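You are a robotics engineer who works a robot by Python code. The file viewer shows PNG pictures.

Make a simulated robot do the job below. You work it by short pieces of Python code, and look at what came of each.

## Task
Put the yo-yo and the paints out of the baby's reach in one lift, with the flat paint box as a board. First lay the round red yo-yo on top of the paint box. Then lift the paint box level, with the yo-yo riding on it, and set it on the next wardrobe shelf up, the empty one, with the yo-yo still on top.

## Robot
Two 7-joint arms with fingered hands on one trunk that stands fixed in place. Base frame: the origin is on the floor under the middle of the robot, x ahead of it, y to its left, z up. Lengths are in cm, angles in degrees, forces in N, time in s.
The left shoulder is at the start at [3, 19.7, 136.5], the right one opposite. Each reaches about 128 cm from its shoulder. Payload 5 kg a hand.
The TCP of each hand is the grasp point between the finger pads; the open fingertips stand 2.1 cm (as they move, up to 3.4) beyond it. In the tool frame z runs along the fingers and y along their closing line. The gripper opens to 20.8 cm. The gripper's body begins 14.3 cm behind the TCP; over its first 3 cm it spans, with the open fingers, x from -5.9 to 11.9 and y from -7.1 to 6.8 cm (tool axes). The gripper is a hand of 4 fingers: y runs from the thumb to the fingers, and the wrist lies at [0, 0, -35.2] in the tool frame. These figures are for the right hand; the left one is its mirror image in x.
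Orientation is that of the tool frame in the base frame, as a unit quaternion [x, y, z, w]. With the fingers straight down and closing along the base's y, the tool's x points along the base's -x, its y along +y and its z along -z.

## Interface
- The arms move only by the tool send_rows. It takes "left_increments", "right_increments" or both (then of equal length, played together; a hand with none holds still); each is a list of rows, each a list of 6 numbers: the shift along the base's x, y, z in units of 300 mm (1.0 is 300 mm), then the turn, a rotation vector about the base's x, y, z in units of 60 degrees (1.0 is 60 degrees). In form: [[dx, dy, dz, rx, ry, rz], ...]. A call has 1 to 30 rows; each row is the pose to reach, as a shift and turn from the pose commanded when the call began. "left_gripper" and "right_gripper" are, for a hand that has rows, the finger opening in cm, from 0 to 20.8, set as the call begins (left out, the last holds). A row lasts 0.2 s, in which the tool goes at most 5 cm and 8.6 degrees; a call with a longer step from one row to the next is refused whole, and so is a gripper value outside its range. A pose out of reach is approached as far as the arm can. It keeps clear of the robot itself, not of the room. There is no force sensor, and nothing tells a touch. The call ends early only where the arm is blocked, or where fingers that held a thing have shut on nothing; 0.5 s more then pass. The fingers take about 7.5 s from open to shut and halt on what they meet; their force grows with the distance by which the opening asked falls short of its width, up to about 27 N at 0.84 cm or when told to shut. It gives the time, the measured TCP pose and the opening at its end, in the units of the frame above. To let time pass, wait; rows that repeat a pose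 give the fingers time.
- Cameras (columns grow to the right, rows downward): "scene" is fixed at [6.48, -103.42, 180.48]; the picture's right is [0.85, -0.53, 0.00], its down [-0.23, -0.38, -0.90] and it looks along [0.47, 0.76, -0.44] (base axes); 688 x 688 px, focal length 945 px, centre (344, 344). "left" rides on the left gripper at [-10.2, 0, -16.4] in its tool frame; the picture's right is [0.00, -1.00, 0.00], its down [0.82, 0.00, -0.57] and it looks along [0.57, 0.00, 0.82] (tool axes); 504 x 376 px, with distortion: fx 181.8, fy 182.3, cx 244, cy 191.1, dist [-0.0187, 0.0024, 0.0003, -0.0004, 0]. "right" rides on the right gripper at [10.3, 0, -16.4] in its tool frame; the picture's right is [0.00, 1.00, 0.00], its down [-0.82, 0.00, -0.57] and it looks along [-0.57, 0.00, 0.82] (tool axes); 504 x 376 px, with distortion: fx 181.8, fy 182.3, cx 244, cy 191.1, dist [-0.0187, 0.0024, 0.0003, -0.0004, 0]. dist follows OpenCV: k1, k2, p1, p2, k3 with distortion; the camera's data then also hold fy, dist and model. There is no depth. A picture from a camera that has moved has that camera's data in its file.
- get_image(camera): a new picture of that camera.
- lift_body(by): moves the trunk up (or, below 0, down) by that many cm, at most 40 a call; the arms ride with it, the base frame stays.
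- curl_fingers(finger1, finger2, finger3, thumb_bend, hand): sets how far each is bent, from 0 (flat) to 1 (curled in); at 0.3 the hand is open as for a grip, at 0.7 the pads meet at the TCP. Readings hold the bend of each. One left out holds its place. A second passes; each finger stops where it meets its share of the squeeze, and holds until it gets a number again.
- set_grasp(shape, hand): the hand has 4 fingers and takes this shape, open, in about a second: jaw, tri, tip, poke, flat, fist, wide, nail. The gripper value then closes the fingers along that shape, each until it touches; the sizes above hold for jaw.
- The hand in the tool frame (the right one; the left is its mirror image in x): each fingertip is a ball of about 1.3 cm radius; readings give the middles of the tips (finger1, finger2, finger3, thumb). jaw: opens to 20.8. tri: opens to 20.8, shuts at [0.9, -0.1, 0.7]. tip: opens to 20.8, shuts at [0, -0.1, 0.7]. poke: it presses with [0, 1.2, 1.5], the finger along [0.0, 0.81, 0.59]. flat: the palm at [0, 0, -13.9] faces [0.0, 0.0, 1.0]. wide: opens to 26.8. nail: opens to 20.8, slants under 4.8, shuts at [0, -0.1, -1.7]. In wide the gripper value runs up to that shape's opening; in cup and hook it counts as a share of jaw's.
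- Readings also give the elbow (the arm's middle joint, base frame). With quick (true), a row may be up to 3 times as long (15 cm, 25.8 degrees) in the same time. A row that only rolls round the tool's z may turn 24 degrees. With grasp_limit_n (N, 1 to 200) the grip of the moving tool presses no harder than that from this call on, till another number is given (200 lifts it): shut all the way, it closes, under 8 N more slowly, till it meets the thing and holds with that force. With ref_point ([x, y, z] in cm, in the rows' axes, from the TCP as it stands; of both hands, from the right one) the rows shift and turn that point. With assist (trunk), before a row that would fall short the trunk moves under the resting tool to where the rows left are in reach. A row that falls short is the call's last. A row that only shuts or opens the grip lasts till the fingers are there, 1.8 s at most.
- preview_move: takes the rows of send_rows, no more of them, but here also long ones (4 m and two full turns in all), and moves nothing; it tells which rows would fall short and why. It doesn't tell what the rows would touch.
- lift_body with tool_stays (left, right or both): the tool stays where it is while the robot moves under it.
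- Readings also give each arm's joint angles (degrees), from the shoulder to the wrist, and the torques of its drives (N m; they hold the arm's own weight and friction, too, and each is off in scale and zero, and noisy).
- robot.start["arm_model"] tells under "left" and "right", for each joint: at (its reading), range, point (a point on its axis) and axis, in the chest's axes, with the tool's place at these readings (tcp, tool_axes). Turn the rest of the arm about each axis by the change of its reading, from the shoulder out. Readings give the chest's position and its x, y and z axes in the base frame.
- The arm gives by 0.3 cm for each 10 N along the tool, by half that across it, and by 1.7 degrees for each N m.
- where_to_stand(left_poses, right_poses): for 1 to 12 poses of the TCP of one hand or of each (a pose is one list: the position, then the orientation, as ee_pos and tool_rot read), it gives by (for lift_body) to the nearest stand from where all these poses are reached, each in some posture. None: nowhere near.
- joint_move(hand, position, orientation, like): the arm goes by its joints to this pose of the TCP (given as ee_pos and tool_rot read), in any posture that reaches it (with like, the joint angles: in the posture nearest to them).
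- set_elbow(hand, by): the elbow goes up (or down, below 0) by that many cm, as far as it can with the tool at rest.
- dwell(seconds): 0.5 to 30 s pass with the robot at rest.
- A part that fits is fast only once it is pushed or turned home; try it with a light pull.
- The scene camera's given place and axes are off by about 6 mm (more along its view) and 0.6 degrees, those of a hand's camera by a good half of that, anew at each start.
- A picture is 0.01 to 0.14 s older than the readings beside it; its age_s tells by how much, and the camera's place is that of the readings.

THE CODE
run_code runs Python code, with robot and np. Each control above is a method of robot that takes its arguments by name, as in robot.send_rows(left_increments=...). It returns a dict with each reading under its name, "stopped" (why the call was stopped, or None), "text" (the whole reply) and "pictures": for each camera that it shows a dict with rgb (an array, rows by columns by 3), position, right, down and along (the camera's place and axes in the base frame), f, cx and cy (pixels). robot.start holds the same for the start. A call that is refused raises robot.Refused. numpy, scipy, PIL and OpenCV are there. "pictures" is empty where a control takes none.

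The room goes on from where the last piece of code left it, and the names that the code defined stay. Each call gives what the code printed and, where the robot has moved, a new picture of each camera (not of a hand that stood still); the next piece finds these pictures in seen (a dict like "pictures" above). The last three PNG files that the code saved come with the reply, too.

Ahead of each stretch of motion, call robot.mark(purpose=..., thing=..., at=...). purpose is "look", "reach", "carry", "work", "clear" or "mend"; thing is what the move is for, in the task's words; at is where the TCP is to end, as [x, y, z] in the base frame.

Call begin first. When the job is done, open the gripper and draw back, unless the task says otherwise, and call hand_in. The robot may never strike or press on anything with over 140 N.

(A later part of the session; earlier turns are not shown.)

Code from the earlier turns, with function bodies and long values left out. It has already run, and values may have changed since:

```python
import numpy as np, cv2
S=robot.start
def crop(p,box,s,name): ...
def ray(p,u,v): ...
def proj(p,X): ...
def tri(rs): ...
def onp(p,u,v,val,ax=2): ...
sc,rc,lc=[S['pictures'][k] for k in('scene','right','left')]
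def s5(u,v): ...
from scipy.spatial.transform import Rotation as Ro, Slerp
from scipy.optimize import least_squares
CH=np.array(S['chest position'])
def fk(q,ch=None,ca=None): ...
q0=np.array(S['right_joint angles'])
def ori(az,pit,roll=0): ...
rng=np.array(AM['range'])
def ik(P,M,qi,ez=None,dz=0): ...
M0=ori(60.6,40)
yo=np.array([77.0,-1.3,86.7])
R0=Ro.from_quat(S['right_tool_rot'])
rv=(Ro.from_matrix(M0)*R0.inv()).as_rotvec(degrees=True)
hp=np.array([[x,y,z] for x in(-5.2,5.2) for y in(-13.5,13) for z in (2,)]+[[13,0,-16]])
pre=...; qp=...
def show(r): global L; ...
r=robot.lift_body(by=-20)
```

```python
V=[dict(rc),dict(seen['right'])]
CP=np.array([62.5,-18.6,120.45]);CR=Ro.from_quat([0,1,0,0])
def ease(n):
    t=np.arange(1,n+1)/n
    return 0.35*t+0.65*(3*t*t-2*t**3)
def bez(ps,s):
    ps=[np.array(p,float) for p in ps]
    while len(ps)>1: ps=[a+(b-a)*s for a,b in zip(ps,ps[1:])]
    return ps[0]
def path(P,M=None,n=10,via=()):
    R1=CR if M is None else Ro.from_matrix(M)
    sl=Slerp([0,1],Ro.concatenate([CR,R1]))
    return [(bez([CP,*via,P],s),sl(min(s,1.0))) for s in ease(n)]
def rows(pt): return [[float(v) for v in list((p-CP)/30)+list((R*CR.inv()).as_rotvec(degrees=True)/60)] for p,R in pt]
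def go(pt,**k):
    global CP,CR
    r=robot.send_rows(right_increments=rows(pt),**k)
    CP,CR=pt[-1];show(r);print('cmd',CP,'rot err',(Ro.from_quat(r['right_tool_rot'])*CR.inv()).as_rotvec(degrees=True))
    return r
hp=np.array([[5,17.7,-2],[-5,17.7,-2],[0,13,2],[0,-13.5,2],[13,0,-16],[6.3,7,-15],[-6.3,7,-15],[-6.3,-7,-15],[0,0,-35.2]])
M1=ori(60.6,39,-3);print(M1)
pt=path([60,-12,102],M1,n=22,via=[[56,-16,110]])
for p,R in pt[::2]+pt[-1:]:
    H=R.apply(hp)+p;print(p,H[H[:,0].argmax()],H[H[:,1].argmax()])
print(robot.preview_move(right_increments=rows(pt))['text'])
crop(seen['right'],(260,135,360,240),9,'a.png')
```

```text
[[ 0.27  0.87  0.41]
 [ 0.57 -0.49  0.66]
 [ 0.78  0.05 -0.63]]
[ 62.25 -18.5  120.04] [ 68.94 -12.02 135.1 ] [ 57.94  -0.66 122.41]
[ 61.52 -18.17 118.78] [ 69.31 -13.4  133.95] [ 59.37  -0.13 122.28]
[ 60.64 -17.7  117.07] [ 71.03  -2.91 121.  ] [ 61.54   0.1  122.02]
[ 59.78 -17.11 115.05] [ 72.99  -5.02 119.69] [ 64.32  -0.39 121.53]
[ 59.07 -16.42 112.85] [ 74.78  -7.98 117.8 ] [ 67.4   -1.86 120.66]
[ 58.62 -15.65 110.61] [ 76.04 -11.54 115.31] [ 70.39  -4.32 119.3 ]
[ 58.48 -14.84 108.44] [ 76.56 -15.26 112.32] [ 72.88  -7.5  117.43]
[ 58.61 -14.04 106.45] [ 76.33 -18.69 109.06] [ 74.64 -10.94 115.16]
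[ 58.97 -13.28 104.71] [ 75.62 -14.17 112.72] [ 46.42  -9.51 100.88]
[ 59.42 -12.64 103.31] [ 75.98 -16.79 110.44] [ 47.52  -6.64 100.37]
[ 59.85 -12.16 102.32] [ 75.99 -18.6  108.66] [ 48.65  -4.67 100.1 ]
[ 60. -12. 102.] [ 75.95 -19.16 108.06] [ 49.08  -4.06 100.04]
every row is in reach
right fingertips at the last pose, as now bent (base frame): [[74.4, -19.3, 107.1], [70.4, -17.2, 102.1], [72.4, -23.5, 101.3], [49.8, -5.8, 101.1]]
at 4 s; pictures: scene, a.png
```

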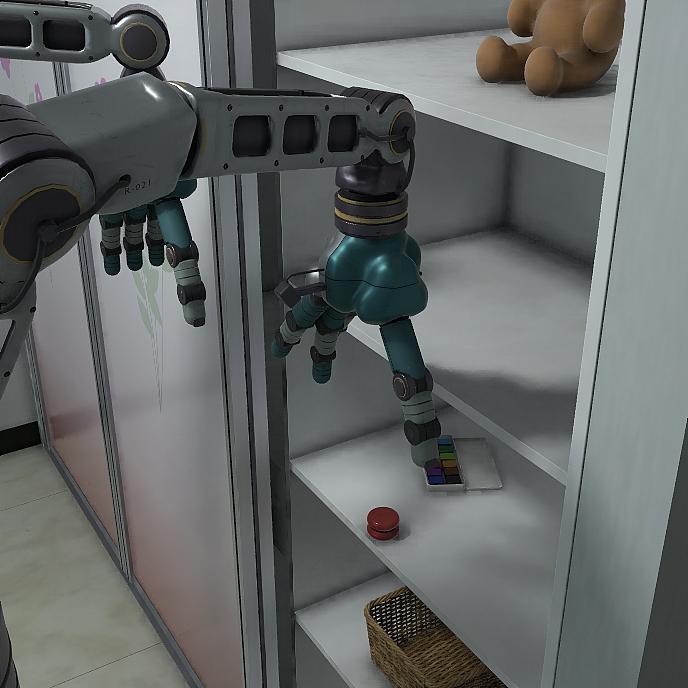

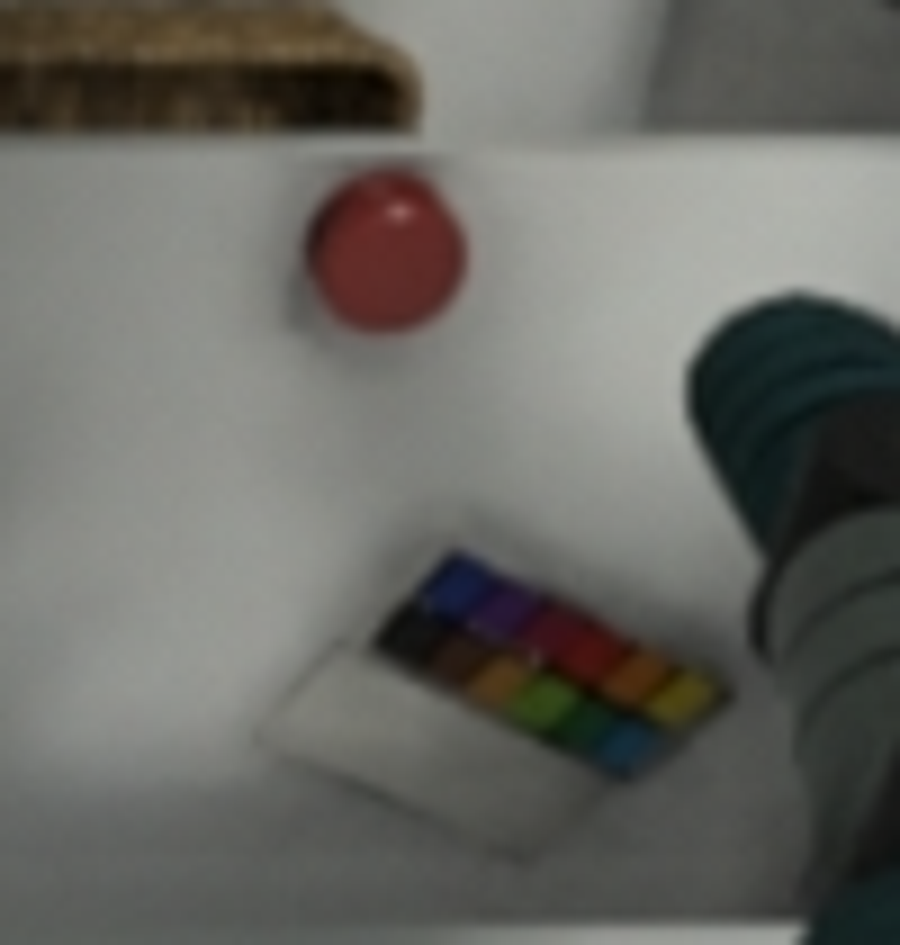

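```python
pt=path([62,-11,100],M1,n=22,via=[[54,-17,102]])
def edge_clear(pt):
    m=99
    for p,R in pt:
        H=R.apply(hp)+p
        for z0,z1 in((83.3,85),(118.8,120.8),(155,157)):
            d=np.hypot(np.maximum(74-H[:,0],0),np.maximum(np.maximum(z0-H[:,2],H[:,2]-z1),0));m=min(m,d.min())
    return m
c=edge_clear(pt);t=robot.preview_move(right_increments=rows(pt))['text'];print(c,t)
if c>3.5 and 'every row' in t:
    r=go(pt,right_gripper=9.0)
```

```text
2.8282655037066986 every row is in reach
right fingertips at the last pose, as now bent (base frame): [[76.4, -18.3, 105.1], [72.4, -16.2, 100.1], [74.4, -22.5, 99.3], [51.8, -4.8, 99.1]]
at 4 s; pictures: scene
```

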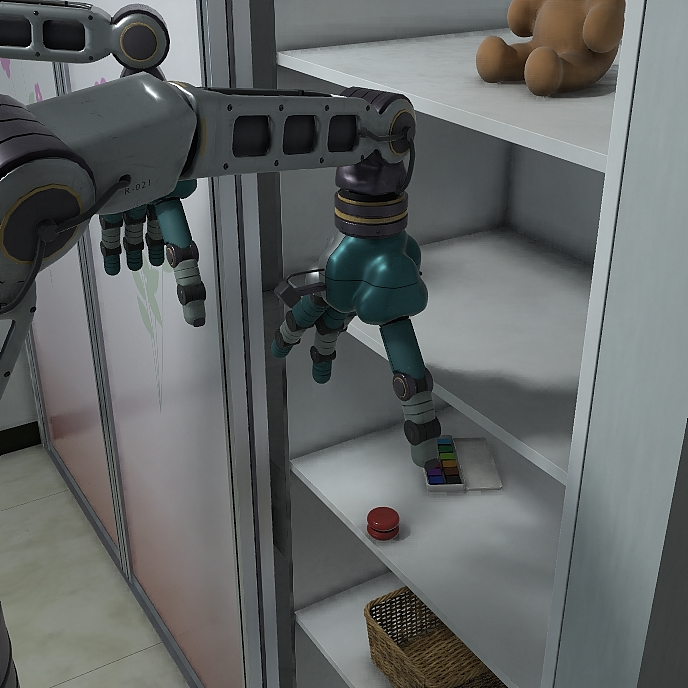

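```python
pt=path([62,-11,100],M1,n=22,via=[[56,-18,109],[54,-15,102]])
c=edge_clear(pt);t=robot.preview_move(right_increments=rows(pt))['text'];print(c,t)
if c>3.5 and 'every row' in t:
    r=go(pt,right_gripper=9.0)
```

```text
3.089577848058005 every row is in reach
right fingertips at the last pose, as now bent (base frame): [[76.4, -18.3, 105.1], [72.4, -16.2, 100.1], [74.4, -22.5, 99.3], [51.8, -4.8, 99.1]]
at 4 s; pictures: scene
```

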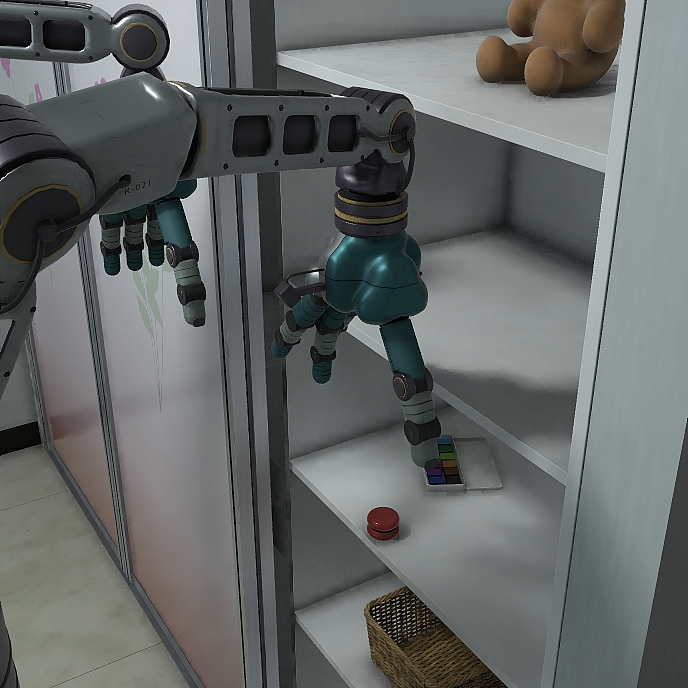

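```python
pt=path([62,-11,100],M1,n=22,via=[[56,-18,106],[53,-15,99]])
c=edge_clear(pt);t=robot.preview_move(right_increments=rows(pt))['text'];print(c,t,[round(edge_clear([x]),1) for x in pt])
if c>3.5 and 'every row' in t:
    r=go(pt,right_gripper=9.0)
```

```text
4.010076520450693 every row is in reach
right fingertips at the last pose, as now bent (base frame): [[76.4, -18.3, 105.1], [72.4, -16.2, 100.1], [74.4, -22.5, 99.3], [51.8, -4.8, 99.1]] [np.float64(6.3), np.float64(5.8), np.float64(5.3), np.float64(4.7), np.float64(4.1), np.float64(4.0), np.float64(4.5), np.float64(5.5), np.float64(6.7), np.float64(7.6), np.float64(8.1), np.float64(8.0), np.float64(8.1), np.float64(8.6), np.float64(9.2), np.float64(9.9), np.float64(10.6), np.float64(11.2), np.float64(11.8), np.float64(11.7), np.float64(11.4), np.float64(11.1)]
stopped None
time 9.4
left_ee_pos [51.2, 20.65, 125.74]
right_ee_pos [61.95, -11.14, 99.95]
right_tool_rot [0.774, 0.464, 0.384, -0.196]
right_opening 9.06
right_shape tip
right_bend [0.0, 0.53, 0.0, 0.53]
right_fingertips [[3.68, 16.41, -2.04], [0.08, 5.86, 0.76], [-3.72, 16.33, -2.0], [0.0, -6.13, 0.6]]
right_joint angles [17.2, 16.1, 2.6, 130.0, 66.5, 32.0, -49.2]
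right_joint torques [-8.89, -36.46, 11.62, -13.6, 0.8, 2.88, -1.04]
right_elbow [19.8, -39.51, 157.07]
right joints allow a turn about the tool's z of [220.0, -250.0]
trunk travel left (down, up) [-1.7, 47.3]
chest position [0.31, -0.04, 116.28]
cmd [ 62. -11. 100.] rot err [-0.01 -0.03 -0.16]
at 9 s; pictures: scene, right
```

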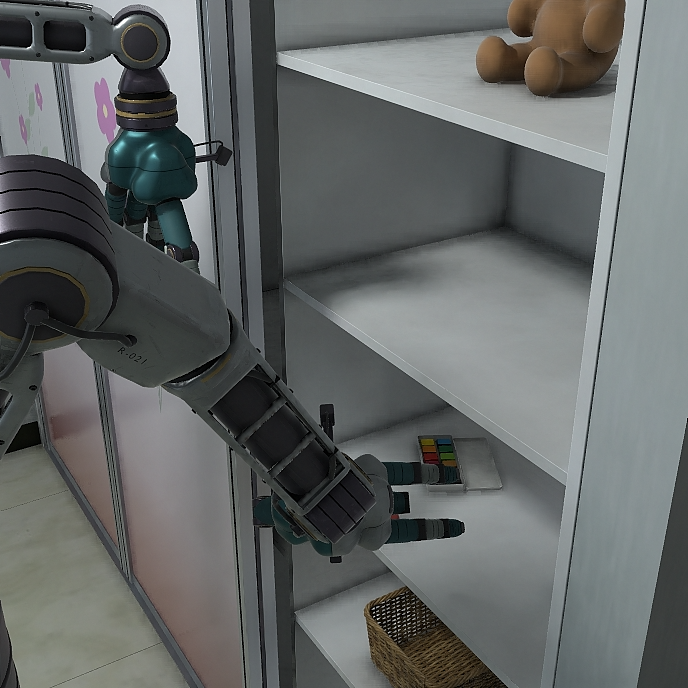

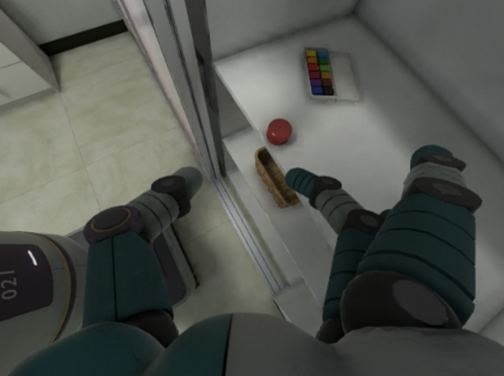

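```python
def snap(cam,n=5):
    ps=[robot.get_image(camera=cam)['pictures'][cam] for i in range(n)]
    p=dict(ps[-1]);p['rgb']=np.mean([i['rgb'].astype(float) for i in ps],0).round().astype(np.uint8);return p
V.append(snap('right'))
q=np.array(L['right_joint angles']);ok=True
for ez in range(155,108,-5):
    q,c=ik(CP,M1,q,ez=ez,dz=-20);print(ez,q,round(c,4));ok&=c<1e-3
if ok:
    r=robot.set_elbow(hand='right',by=-47);show(r)
crop(V[-1],(250,35,380,155),8,'a.png')
```

```text
155 [ 33.72  17.68  21.3  129.35  59.57  27.35 -43.66] 0.0
150 [ 59.84  24.91  52.39 129.35  33.8   18.02 -21.17] 0.0
145 [ 69.47  32.7   65.95 129.36  -1.59  15.22  11.74] 0.0
140 [ 73.99  40.05  74.   129.37 -32.24  17.72  40.24] 0.0
135 [ 76.34  47.01  79.73 129.37 -50.77  22.83  56.78] 0.0
130 [ 77.56  53.67  84.29 129.37 -61.84  28.83  65.94] 0.0
125 [ 78.06  60.15  88.22 129.37 -69.15  35.15  71.37] 0.0
120 [ 78.06  66.52  91.81 129.37 -74.5   41.63  74.79] 0.0
115 [ 77.64  72.88  95.25 129.37 -78.73  48.25  77.02] 0.0
110 [ 76.84  79.3   98.7  129.37 -82.33  55.08  78.47] 0.0
Traceback (most recent call last):
  File "code12", line 10, in <module>
    r=robot.set_elbow(hand='right',by=-47);show(r)
Refused: -47 is not a number from -40 to 40
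at 9 s; pictures: none, as the robot has not moved
```

```python
r=robot.set_elbow(hand='right',by=-40);show(r)
crop(V[-1],(250,35,380,155),8,'a.png')
```

```text
stopped None
time 14.9
left_ee_pos [51.32, 20.65, 125.55]
right_ee_pos [61.92, -10.85, 100.05]
right_tool_rot [0.774, 0.465, 0.383, -0.195]
right_opening 9.06
right_shape tip
right_bend [0.0, 0.53, 0.0, 0.53]
right_fingertips [[3.68, 16.41, -2.04], [0.08, 5.86, 0.76], [-3.72, 16.33, -2.0], [0.0, -6.13, 0.6]]
right_joint angles [-48.0, 76.8, -97.8, 130.0, 104.1, 108.1, -55.4]
right_joint torques [-11.91, -36.2, -15.08, -7.25, 2.05, 3.32, -1.04]
right_elbow [37.22, 6.21, 138.4]
right hand out of reach, approached as far as the arm can row 1
trunk travel left (down, up) [-1.7, 47.3]
chest position [0.32, -0.04, 116.46]
at 15 s; pictures: scene, a.png
```

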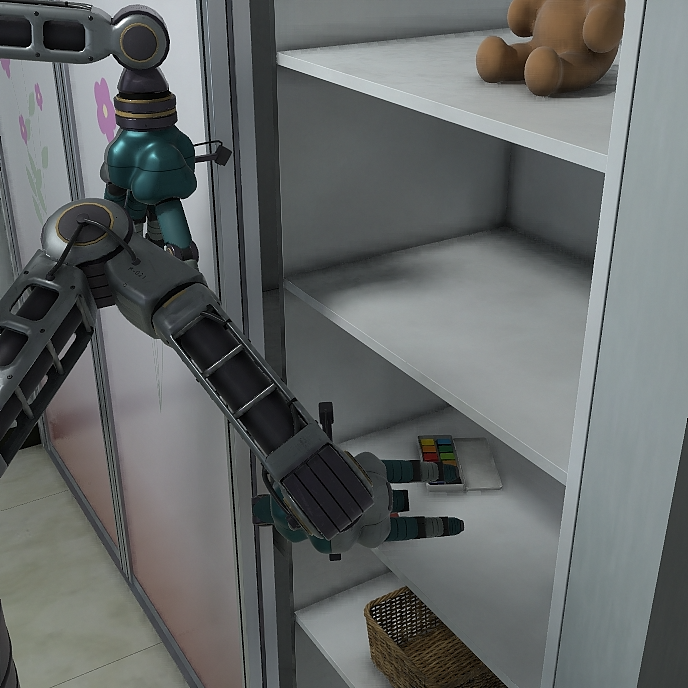

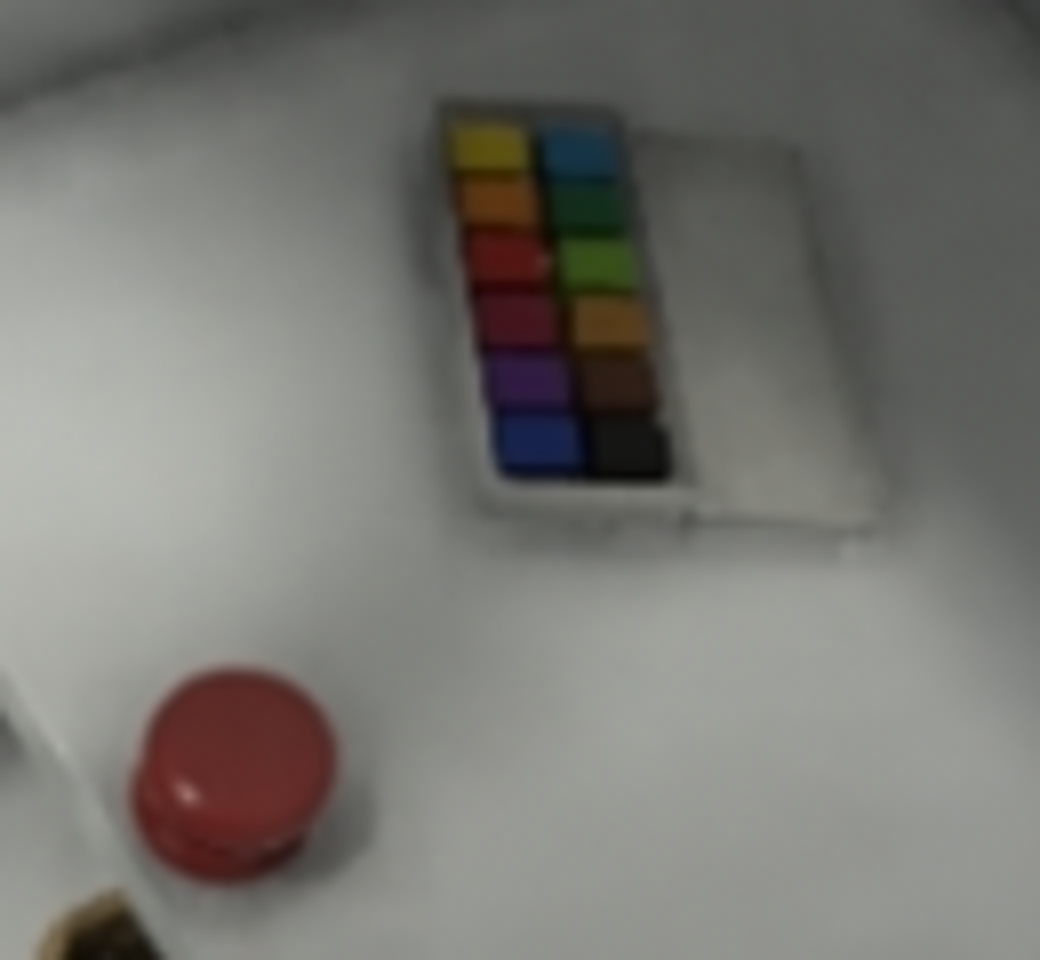

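```python
print(L['text'])
qc=np.array(L['right_joint angles']);ch=CH+[0,0,-20]
def swivel(pts):
    s,e,w=pts[1],pts[3],pts[5];u=(w-s)/np.linalg.norm(w-s)
    rgt=np.cross(u,[0,0,1]);rgt/=np.linalg.norm(rgt);up=np.cross(rgt,u)
    return np.degrees(np.arctan2((e-s)@rgt,(e-s)@up))
def iks(P,M,qi,sw,dz=-20):
    ch=CH+[0,0,dz]
    def f(q):
        p,T,pts=fk(q,ch)
        return list(p-P)+list(30*Ro.from_matrix(T@M.T).as_rotvec())+[0.1*(swivel(pts)-sw)]
    s=least_squares(f,np.clip(qi,rng[:,0]+1,rng[:,1]-1),bounds=(rng[:,0],rng[:,1]));return s.x,s.cost
print(swivel(fk(qc,ch)[2]),fk(qc,ch)[0])
Q={};q=qc
for sw in range(-60,111,10):
    q,c=iks(CP,M1,q,sw);Q[sw]=q;print(sw,q,round(c,4),fk(q,ch)[2][3])
def seg(qa,qb):
    pt=[(lambda f:(f[0],Ro.from_matrix(f[1])))(fk(qa+(qb-qa)*s,ch)) for s in np.linspace(0,1,21)]
    P=np.array([p for p,_ in pt])
    return P.min(0),P.max(0),round(edge_clear(pt),1),round(max(np.degrees((R*pt[0][1].inv()).magnitude()) for _,R in pt),1)
for a in(-20,-10,0,10,20,30,40):print('cur',a,seg(qc,Q[a]))
for a,b in((0,40),(0,50),(-10,50),(-10,40),(10,60),(20,100),(30,100),(40,100),(50,100)):print(a,b,seg(Q[a],Q[b]))
```

```text
time: 14.9
left_ee_pos: [51.32, 20.65, 125.55]
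left_tool_rot: [0.0, 1.0, 0.0, -0.001]
left_opening: 20.79
left_shape: jaw
left_bend: [0.3, 0.3, 0.3, 0.3]
left_fingertips: [[-3.67, 11.7, 0.84], [-0.05, 11.68, 0.76], [3.74, 11.72, 0.81], [-0.05, -11.98, 0.63]]
left_joint angles: [-12.7, 1.9, 4.2, 100.7, -19.4, 83.7, 110.1]
left_joint torques: [-8.37, -22.62, 8.85, -21.09, -0.28, 0.05, 0.08]
left_elbow: [8.56, 34.59, 161.94]
right_ee_pos: [61.92, -10.85, 100.05]
right_tool_rot: [0.774, 0.465, 0.383, -0.195]
right_opening: 9.06
right_shape: tip
right_bend: [0.0, 0.53, 0.0, 0.53]
right_fingertips: [[3.68, 16.41, -2.04], [0.08, 5.86, 0.76], [-3.72, 16.33, -2.0], [0.0, -6.13, 0.6]]
right_joint angles: [-48.0, 76.8, -97.8, 130.0, 104.1, 108.1, -55.4]
right_joint torques: [-11.91, -36.2, -15.08, -7.25, 2.05, 3.32, -1.04]
right_elbow: [37.22, 6.21, 138.4]
right hand out of reach, approached as far as the arm can: row 1
trunk travel left (down, up): [-1.7, 47.3]
chest position: [0.32, -0.04, 116.46]
chest axes: [[1.0, 0.0, -0.0031], [0.0, 1.0, -0.0006], [0.0031, 0.0006, 1.0]]
-62.473682985194024 [ 61.67 -10.93 100.28]
-60 [-47.87  74.76 -96.27 129.33 103.14 105.7  -55.61] 0.0 [ 37.05   5.26 139.33]
-50 [-48.49  66.07 -91.57 129.33  99.14  96.56 -57.44] 0.0 [ 35.16   1.71 144.94]
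-40 [-48.33  57.36 -86.57 129.33  95.46  87.32 -58.62] 0.0 [ 33.07  -2.74 149.78]
-30 [-47.15  48.7  -80.95 129.33  91.9   78.02 -59.23] 0.0 [ 30.85  -7.96 153.71]
-20 [-44.46  40.19 -74.11 129.33  88.26  68.71 -59.24] 0.0 [ 28.57 -13.79 156.61]
-10 [-39.29  32.02 -65.01 129.33  84.33  59.41 -58.58] 0.0 [ 26.28 -20.05 158.38]
0 [-29.63  24.58 -51.56 129.34  79.79  50.18 -57.01] 0.0 [ 24.07 -26.56 158.97]
10 [-11.73  18.82 -29.98 129.34  74.09  41.11 -54.07] 0.0 [ 22.   -33.11 158.38]
20 [ 16.27  16.63   1.66 129.34  66.2   32.33 -48.78] 0.0 [ 20.13 -39.51 156.61]
30 [ 43.54  19.26  32.57 129.35  53.89  24.23 -38.96] 0.0 [ 18.52 -45.57 153.71]
40 [ 60.45  25.25  53.18 129.35  32.44  17.77 -19.93] 0.0 [ 17.21 -51.09 149.79]
50 [ 69.54  32.79  66.06 129.36  -2.01  15.22  12.12] 0.0 [ 16.25 -55.91 144.94]
60 [ 74.39  41.    74.86 129.37 -35.35  18.31  43.07] 0.0 [ 15.67 -59.89 139.33]
70 [ 76.9   49.54  81.54 129.37 -55.54  25.02  60.83] 0.0 [ 15.49 -62.89 133.12]
80 [ 77.97  58.21  87.08 129.37 -67.21  33.22  70.  ] 0.0 [ 15.7  -64.84 126.51]
90 [ 78.05  66.92  92.03 129.37 -74.79  42.04  74.96] 0.0 [ 16.31 -65.68 119.69]
100 [ 77.35  75.61  96.71 129.37 -80.33  51.14  77.72] 0.0 [ 17.29 -65.37 112.86]
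110 [ 75.96  84.21 101.38 129.37 -84.79  60.38  79.18] 0.0 [ 18.62 -63.92 106.25]
cur -20 (array([ 61.67, -12.07,  98.66]), array([ 62.  , -10.93, 100.28]), np.float64(11.1), np.float64(3.6))
cur -10 (array([ 61.13, -12.44,  97.19]), array([ 62.  , -10.93, 100.28]), np.float64(9.0), np.float64(6.1))
cur 0 (array([ 59.96, -12.77,  94.66]), array([ 62.  , -10.84, 100.28]), np.float64(5.6), np.float64(10.3))
cur 10 (array([ 57.59, -13.04,  90.6 ]), array([ 62.  ,  -9.71, 100.28]), np.float64(4.2), np.float64(17.5))
cur 20 (array([ 53.59, -13.25,  85.6 ]), array([ 62.  ,  -6.97, 100.28]), np.float64(2.9), np.float64(28.6))
cur 30 (array([ 48.2 , -13.21,  81.51]), array([ 62.  ,  -3.22, 100.28]), np.float64(3.4), np.float64(40.8))
cur 40 (array([ 40.45, -13.09,  78.98]), array([ 62.  ,   0.22, 100.28]), np.float64(4.6), np.float64(53.9))
0 40 (array([ 55.46, -11.  ,  91.86]), array([ 62. ,  -7.1, 100. ]), np.float64(5.1), np.float64(14.2))
0 50 (array([ 49.71, -11.  ,  87.78]), array([ 62. ,  -5.9, 100. ]), np.float64(5.5), np.float64(24.3))
-10 50 (array([ 45.96, -11.  ,  85.55]), array([ 62.  ,  -4.55, 100.  ]), np.float64(5.5), np.float64(31.0))
-10 40 (array([ 52.88, -11.  ,  89.38]), array([ 62.  ,  -5.65, 100.  ]), np.float64(4.9), np.float64(19.7))
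10 60 (array([ 48.35, -11.  ,  87.54]), array([ 62.  ,  -5.87, 100.  ]), np.float64(5.6), np.float64(26.6))
20 100 (array([ 37.27, -11.  ,  90.86]), array([ 62.  ,   2.83, 100.  ]), np.float64(7.4), np.float64(45.7))
30 100 (array([ 44.62, -11.  ,  95.75]), array([ 62.  ,   1.36, 100.  ]), np.float64(8.9), np.float64(33.6))
40 100 (array([ 50.21, -11.  ,  98.48]), array([ 62.  ,  -1.24, 100.  ]), np.float64(10.9), np.float64(24.1))
50 100 (array([ 54.98, -11.  ,  99.46]), array([ 62.  ,  -4.53, 100.02]), np.float64(11.1), np.float64(15.1))
at 15 s; pictures: none, as the robot has not moved
```

```python
robot.mark(purpose='mend',thing='yo-yo',at=[62,-11,100])
r=robot.set_elbow(hand='right',by=22);show(r)
qc=np.array(L['right_joint angles']);sw0=swivel(fk(qc,ch)[2]);print(sw0)
q=qc
for sw in (20,24,28,32,55,58,62,100):
    q,c=iks(CP,M1,Q[int(round(sw/10)*10)],sw);Q[sw]=q
for a in(20,24,28,32):print('cur',a,seg(qc,Q[a]))
for a,b in((24,55),(28,58),(28,62),(55,100),(58,100),(62,100)):print(a,b,seg(Q[a],Q[b]))
```

```text
stopped None
time 17.9
left_ee_pos [51.35, 20.61, 125.55]
right_ee_pos [61.91, -10.89, 100.0]
right_tool_rot [0.774, 0.464, 0.384, -0.197]
right_opening 9.06
right_shape tip
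right_bend [0.0, 0.53, 0.0, 0.53]
right_fingertips [[3.68, 16.41, -2.04], [0.08, 5.86, 0.76], [-3.72, 16.33, -2.0], [0.0, -6.13, 0.6]]
right_joint angles [-40.4, 32.2, -66.4, 130.0, 84.7, 60.0, -59.0]
right_joint torques [-9.86, -25.84, -0.51, -14.35, 1.33, 3.32, -0.92]
right_elbow [26.18, -19.76, 158.47]
trunk travel left (down, up) [-1.7, 47.3]
chest position [0.36, 0.04, 116.32]
-10.557076236058235
cur 20 (array([ 59.52, -11.  ,  96.02]), array([ 62.  ,  -9.22, 100.16]), np.float64(7.4), np.float64(6.8))
cur 24 (array([ 58.65, -11.  ,  94.84]), array([ 62.  ,  -8.55, 100.16]), np.float64(5.9), np.float64(8.9))
cur 28 (array([ 57.56, -11.  ,  93.57]), array([ 62.  ,  -7.81, 100.16]), np.float64(4.9), np.float64(11.2))
cur 32 (array([ 56.22, -11.  ,  92.21]), array([ 62.  ,  -7.03, 100.16]), np.float64(4.8), np.float64(13.7))
24 55 (array([ 56.62, -11.  ,  94.6 ]), array([ 62.  ,  -8.36, 100.  ]), np.float64(6.9), np.float64(11.1))
28 58 (array([ 57.14, -11.  ,  95.6 ]), array([ 62.  ,  -8.41, 100.  ]), np.float64(7.7), np.float64(9.9))
28 62 (array([ 56.  , -11.  ,  95.05]), array([ 62.  ,  -7.62, 100.  ]), np.float64(7.3), np.float64(12.0))
55 100 (array([ 57.05, -11.  ,  99.63]), array([ 62. ,  -6.2, 100. ]), np.float64(11.1), np.float64(10.9))
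58 100 (array([ 58.09, -11.  ,  99.69]), array([ 62.  ,  -7.08, 100.  ]), np.float64(11.1), np.float64(8.7))
62 100 (array([ 59.22, -11.  ,  99.75]), array([ 62.  ,  -8.06, 100.  ]), np.float64(11.1), np.float64(6.3))
at 18 s; pictures: scene
```

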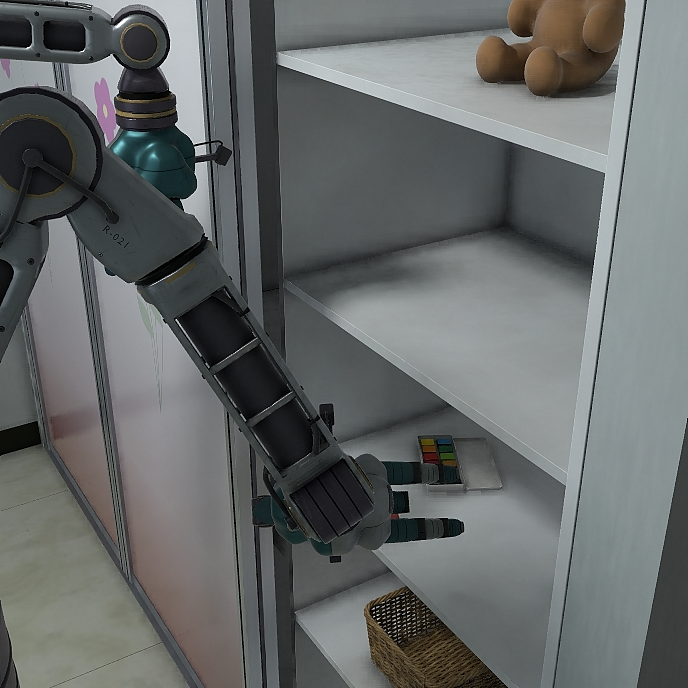

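```python
M2=ori(60.6,41,-2.7)
W=[(np.array([63,-10.5,98.3]),M1,24),(np.array([65,-10,96.5]),M1,55),(np.array([72,-6.5,94.]),M2,100)]
qa=qc;plan=[];ok=True;zp=100
for P,M,sw in W:
    qb,c=iks(P,M,Q[sw],sw);s=seg(qa,qb);print(qb,c,s);plan.append((P,M,qb));qa=qb
    ok&=(c<1e-3 and s[2]>3 and s[0][2]>P[2]-4.8)
print(ok)
if ok:
    for P,M,qb in plan:
        r=robot.joint_move(hand='right',position=[float(v) for v in P],orientation=[float(v) for v in Ro.from_matrix(M).as_quat()],like=[float(v) for v in qb])
        CP,CR=P,Ro.from_matrix(M)
        print(r['time'],r['stopped'],r['right_joint angles'],r['right_ee_pos'])
        if r['stopped'] or np.abs(np.array(r['right_joint angles'])-qb).max()>12:break
    show(r)
```

```text
[ 26.35  19.79  13.32 128.44  64.87  28.09 -48.91] 2.4448691484418206e-27 (array([ 59.18, -10.99,  93.94]), array([ 63.  ,  -8.52, 100.16]), np.float64(5.2), np.float64(8.1))
[ 64.75  40.32  62.94 126.05 -23.26  13.63  29.98] 1.3124404744140836e-22 (array([ 58.23, -10.5 ,  91.98]), array([65.  , -8.07, 98.3 ]), np.float64(3.9), np.float64(11.3))
[ 64.12  79.68  87.67 116.51 -87.5   50.46  77.69] 6.3843397632899425e-27 (array([ 63.22, -10.  ,  94.  ]), array([72.  , -3.53, 96.5 ]), np.float64(6.4), np.float64(10.8))
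True
22.8 None [26.2, 19.3, 13.3, 128.7, 64.5, 28.2, -48.3] [62.98, -10.47, 98.32]
26.2 None [64.7, 39.5, 62.6, 126.3, -19.6, 13.5, 26.6] [64.99, -10.1, 96.59]
29.4 None [64.0, 75.4, 85.2, 117.1, -85.2, 46.3, 78.0] [72.0, -6.48, 94.07]
stopped None
time 29.4
left_ee_pos [51.2, 20.64, 125.59]
right_ee_pos [72.0, -6.48, 94.07]
right_tool_rot [0.781, 0.467, 0.368, -0.191]
right_opening 9.06
right_shape tip
right_bend [0.0, 0.53, 0.0, 0.53]
right_fingertips [[3.68, 16.41, -2.04], [0.08, 5.86, 0.76], [-3.72, 16.33, -2.0], [0.0, -6.13, 0.6]]
right_joint angles [64.0, 75.4, 85.2, 117.1, -85.2, 46.3, 78.0]
right_joint torques [-11.08, -39.25, 29.13, 0.97, -0.28, -4.3, -1.15]
right_elbow [27.29, -60.72, 113.42]
trunk travel left (down, up) [-1.7, 47.3]
chest position [0.38, -0.06, 116.24]
at 29 s; pictures: scene, right
```

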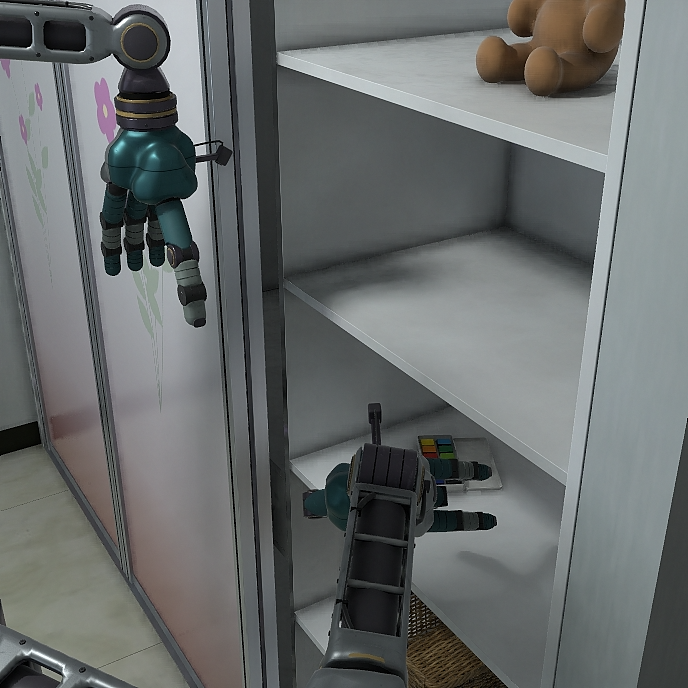

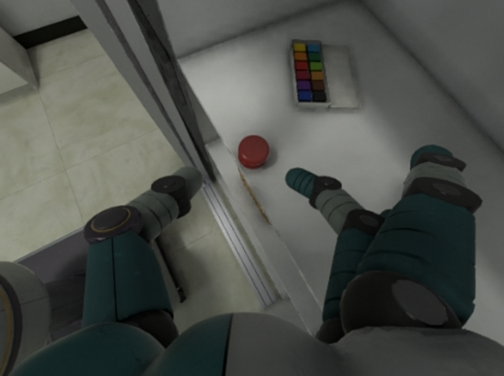

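```python
V.append(snap('right'));V[-1]['tcp']=(np.array(L['right_ee_pos']),Ro.from_quat(L['right_tool_rot']))
def cropg(p,box,s,name,g=1.5):
    crop(dict(rgb=np.clip(p['rgb']*g,0,255).astype(np.uint8)),box,s,name)
cropg(V[-1],(275,30,375,120),10,'a.png')
cropg(V[-1],(150,120,350,230),6,'b.png')
cropg(snap('scene'),(290,390,510,570),5,'c.png')
print(V[-1]['position'])
```

```text
[ 68.61 -11.09 112.47]
at 29 s; pictures: a.png, b.png, c.png
```

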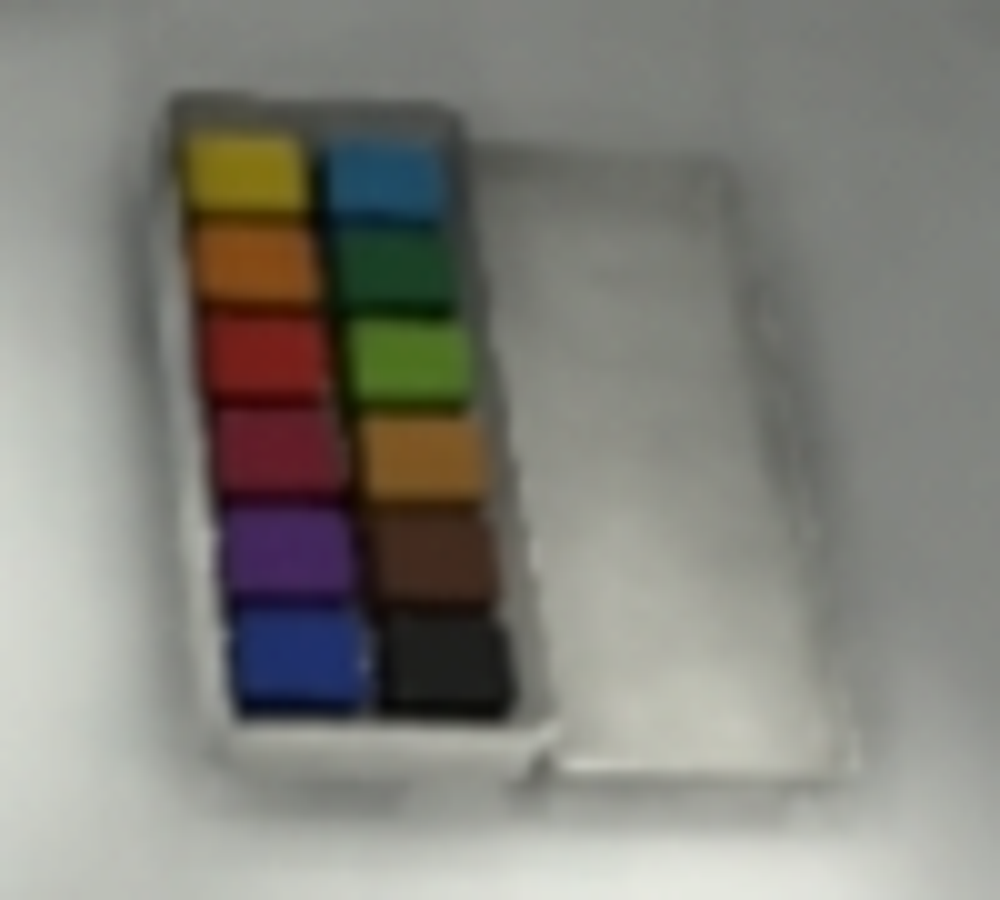

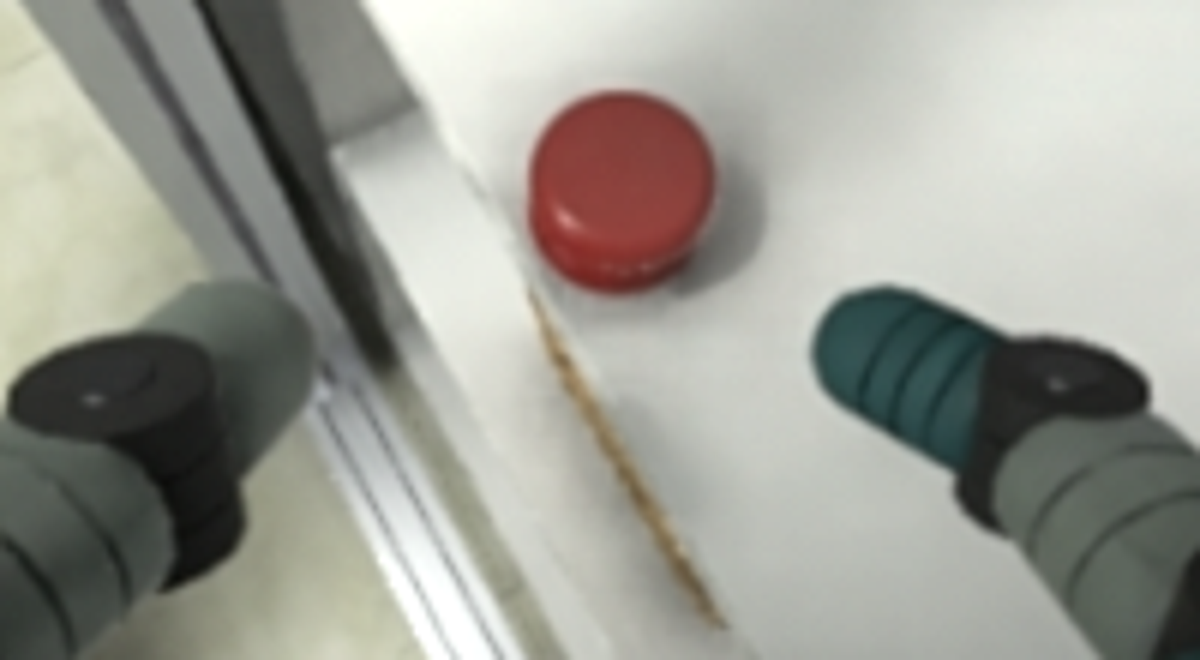

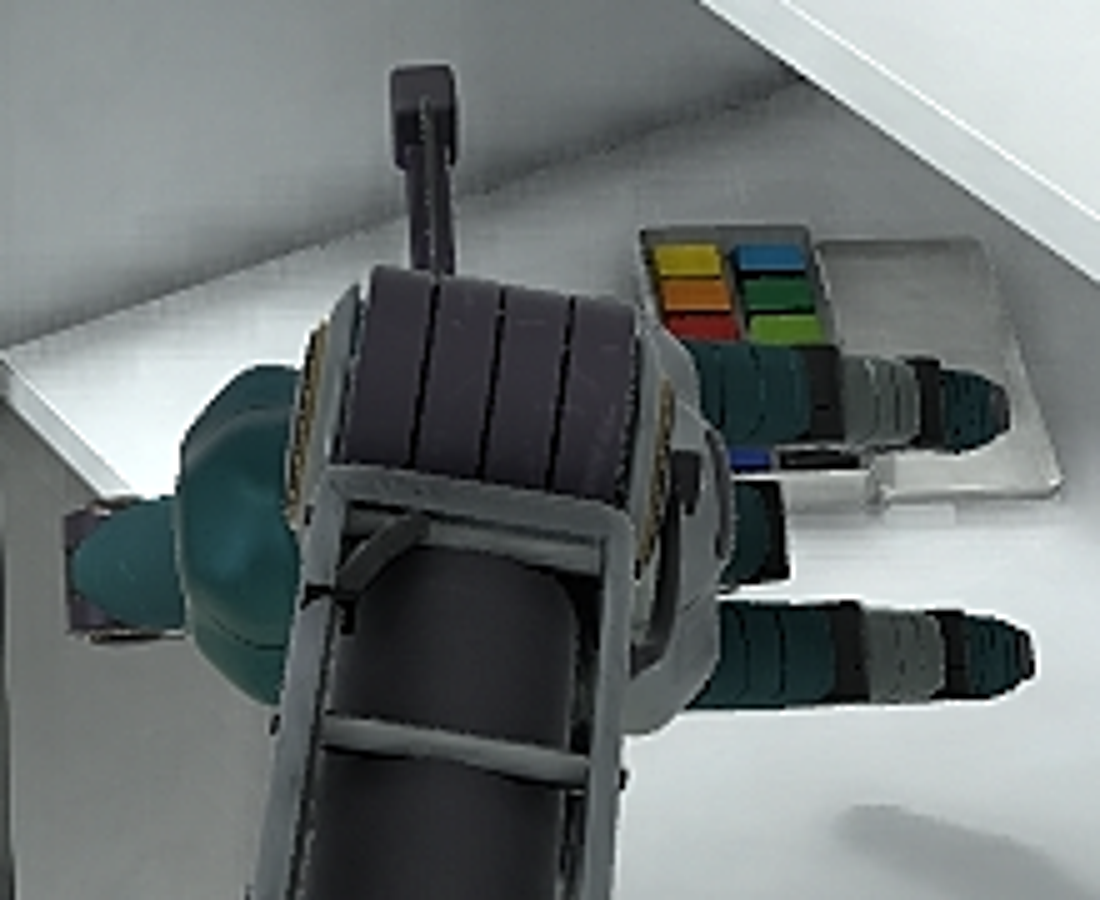

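```python
def px(o,s,l): return np.array(l,float)/s+np.array(o)-.5
# order: yellow..blue (left column, far to near), lightblue..black
OB=[(sc,'s',px((405,425),10,[(225,168),(243,238),(260,315),(277,392),(295,470),(314,550),(387,168),(405,238),(425,312),(443,390),(465,467),(487,547)])),
(V[1],'h',px((260,135),9,[(682,700),(637,680),(592,657),(548,635),(505,612),(460,588),(627,745),(585,725),(542,702),(500,680),(458,657),(415,632)])),
(V[2],'h',px((250,35),8,[(490,147),(498,202),(507,260),(517,318),(527,380),(538,443),(579,152),(589,206),(599,264),(610,323),(620,384),(631,447)])),
(V[3],'h',px((275,30),10,[(247,173),(256,263),(266,357),(277,453),(288,553),(300,657),(385,180),(397,268),(410,362),(423,458),(436,557),(450,660)]))]
def corr(p,e):
    A=np.stack([p['right'],p['down'],p['along']],1);B=A@Ro.from_rotvec(e[3:],degrees=True).as_matrix()
    q=dict(p);q['position']=p['position']+A@e[:3];q['right'],q['down'],q['along']=B.T;return q
DIRS=np.array([[np.cos(a),np.sin(a)] for a in np.arange(12)*np.pi/6])
def yosup(p,c,w=30):
    u,v=int(c[0]),int(c[1]);im=p['rgb'][v-w:v+w,u-w:u+w].astype(np.float32)
    im=cv2.resize(im,None,fx=8,fy=8,interpolation=cv2.INTER_CUBIC)
    red=im[...,0]-(im[...,1]+im[...,2])/2
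    m=(red>0.45*np.percentile(red[red>20],60)).astype(np.uint8)
    m=cv2.morphologyEx(m,cv2.MORPH_CLOSE,np.ones((25,25),np.uint8))
    n,lab=cv2.connectedComponents(m);k=lab[w*8,w*8]
    ys,xs=np.nonzero(lab==k);P=np.stack([(xs+.5)/8-.5+u-w,(ys+.5)/8-.5+v-w],1)
    return (P@DIRS.T).max(0)
def yomodel(x,y,z,R,H,e=0.8):
    a=np.linspace(0,2*np.pi,72,endpoint=False);out=[]
    for t in np.linspace(0,np.pi/2,6):
        r=R-e+e*np.cos(t)
        for h in(e-e*np.sin(t),H-e+e*np.sin(t)):out.append(np.stack([x+r*np.cos(a),y+r*np.sin(a),z+h+0*a],1))
    return np.vstack(out)
YO=[(p,k,yosup(p,proj(p,[77,-1.3,87.5])[0])) for p,k in[(sc,'s')]+[(v,'h') for v in V]]
def pans(b):
    x,y,z,az,dl,dw=b;u=np.array([np.cos(np.radians(az)),np.sin(np.radians(az)),0]);w=np.array([u[1],-u[0],0])
    return np.array([np.array([x,y,z])+u*dl*(2.5-i)+w*dw*j for j in(-.5,.5) for i in range(6)])
tp,tR=V[3]['tcp']
FT=[(V[3],tp+tR.apply([[0.0,5.86,0.8],[0,-6.1,0.6]]),px((150,120),6,[(882,354),(238,357)]))]
def res(x):
    E={'s':x[:6],'h':x[6:12]};r=[x[:6]/[.5,.5,.8,.5,.5,.5],x[6:12]/.3]
    for p,k,o in OB:r.append((proj(corr(p,E[k]),pans(x[12:18]))-o).ravel()/.6)
    for p,k,o in YO:r.append(((proj(corr(p,E[k]),yomodel(*x[18:23]))@DIRS.T).max(0)-o)/.6)
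    for p,X,o in FT:r.append((proj(corr(p,E['h']),X)-o).ravel()/.8)
    return np.concatenate(r)
x0=np.r_[np.zeros(12),96.7,9.7,86.2,60.6,2.5,2.9,77,-1.3,85,2.6,3.2]
s=least_squares(res,x0);X=s.x
sd=np.sqrt(np.diag(np.linalg.inv(s.jac.T@s.jac)))
print(X[:6],X[6:12],'\nbox',X[12:18],sd[12:18],'\nyo',X[18:],sd[18:],np.sqrt(np.mean(s.fun**2)),s.fun[-4:])
```

```text
[-0.14  0.27 -0.9  -0.46  0.04 -0.02] [-0.22 -0.08 -0.27  0.    0.21 -0.18] 
box [98.   10.85 83.11 60.79  2.52  3.08] [0.29 0.23 0.31 0.33 0.02 0.05] 
yo [77.93  0.04 82.14  2.66  3.45] [0.12 0.09 0.24 0.04 0.13] 0.4718961049235669 [ 0.11 -0.22 -0.79  0.19]
at 29 s; pictures: none, as the robot has not moved
```

```python
for i in (0,5,6,11):
    print(i,tri([ray(p,*o[i]) for p,k,o in OB[1:]]),tri([ray(p,*o[i]) for p,k,o in OB[2:]]))
scc=corr(sc,X[:6]);Vc=[corr(v,X[6:12]) for v in V]
for z in(81,82,83,85):
    print(z,'sc',onp(scc,294,459,z),onp(scc,400,570,z),'V0',onp(Vc[0],166,131.6,z),onp(Vc[0],352,131.6,z),'V1',onp(Vc[1],340,149.3,z),'V3',onp(Vc[3],210,120,z),onp(Vc[3],272,224,z))
for z in(117,118,119,120):
    print(z,'sc',onp(scc,286,278,z),onp(scc,565,472,z),'V0',onp(Vc[0],200,179.3,z),'V1',onp(Vc[1],200,246,z))
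cropg(V[1],(130,130,400,270),4,'a.png')
cropg(sc,(270,260,390,350),9,'b.png')
cropg(sc,(280,440,400,580),7,'c.png')
```

```text
0 (array([101.25,  18.07,  81.56]), [0.09, 0.03, 0.08]) (array([100.62,  17.6 ,  82.08]), [0.03, 0.03])
5 (array([94.84,  6.66, 81.6 ]), [0.07, 0.03, 0.1]) (array([93.86,  6.06, 82.61]), [0.01, 0.01])
6 (array([103.46,  16.03,  82.07]), [0.15, 0.06, 0.1]) (array([103.17,  15.91,  82.24]), [0.03, 0.03])
11 (array([96.86,  4.83, 82.26]), [0.11, 0.05, 0.06]) (array([97.19,  4.95, 81.97]), [0.0, 0.0])
81 sc [76.74 27.97 81.  ] [75.69 -8.53 81.  ] V0 [ 74.83 -51.14  81.  ] [74.82 26.4  81.  ] V1 [74.55 12.45 81.  ] V3 [74.9  11.06 81.  ] [ 75.07 -12.28  81.  ]
82 sc [76.03 26.65 82.  ] [74.99 -9.49 82.  ] V0 [ 74.53 -50.72  82.  ] [74.52 25.8  82.  ] V1 [74.15 11.89 82.  ] V3 [74.69 10.37 82.  ] [ 74.86 -12.24  82.  ]
83 sc [75.32 25.32 83.  ] [ 74.29 -10.45  83.  ] V0 [ 74.23 -50.29  83.  ] [74.22 25.21 83.  ] V1 [73.75 11.33 83.  ] V3 [74.49  9.67 83.  ] [ 74.65 -12.2   83.  ]
85 sc [73.89 22.67 85.  ] [ 72.88 -12.37  85.  ] V0 [ 73.63 -49.44  85.  ] [73.62 24.01 85.  ] V1 [72.95 10.21 85.  ] V3 [74.08  8.28 85.  ] [ 74.23 -12.12  85.  ]
117 sc [ 77.38  30.27 117.  ] [ 77.   -38.99 117.  ] V0 [ 76.19 -30.05 117.  ] V1 [ 77.44 -26.38 117.  ]
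118 sc [ 76.26  28.16 118.  ] [ 75.88 -40.01 118.  ] V0 [ 75.58 -29.77 118.  ] V1 [ 76.19 -26.01 118.  ]
119 sc [ 75.13  26.05 119.  ] [ 74.76 -41.03 119.  ] V0 [ 74.98 -29.49 119.  ] V1 [ 74.93 -25.63 119.  ]
120 sc [ 74.01  23.94 120.  ] [ 73.65 -42.06 120.  ] V0 [ 74.37 -29.21 120.  ] V1 [ 73.67 -25.26 120.  ]
at 29 s; pictures: a.png, b.png, c.png
```

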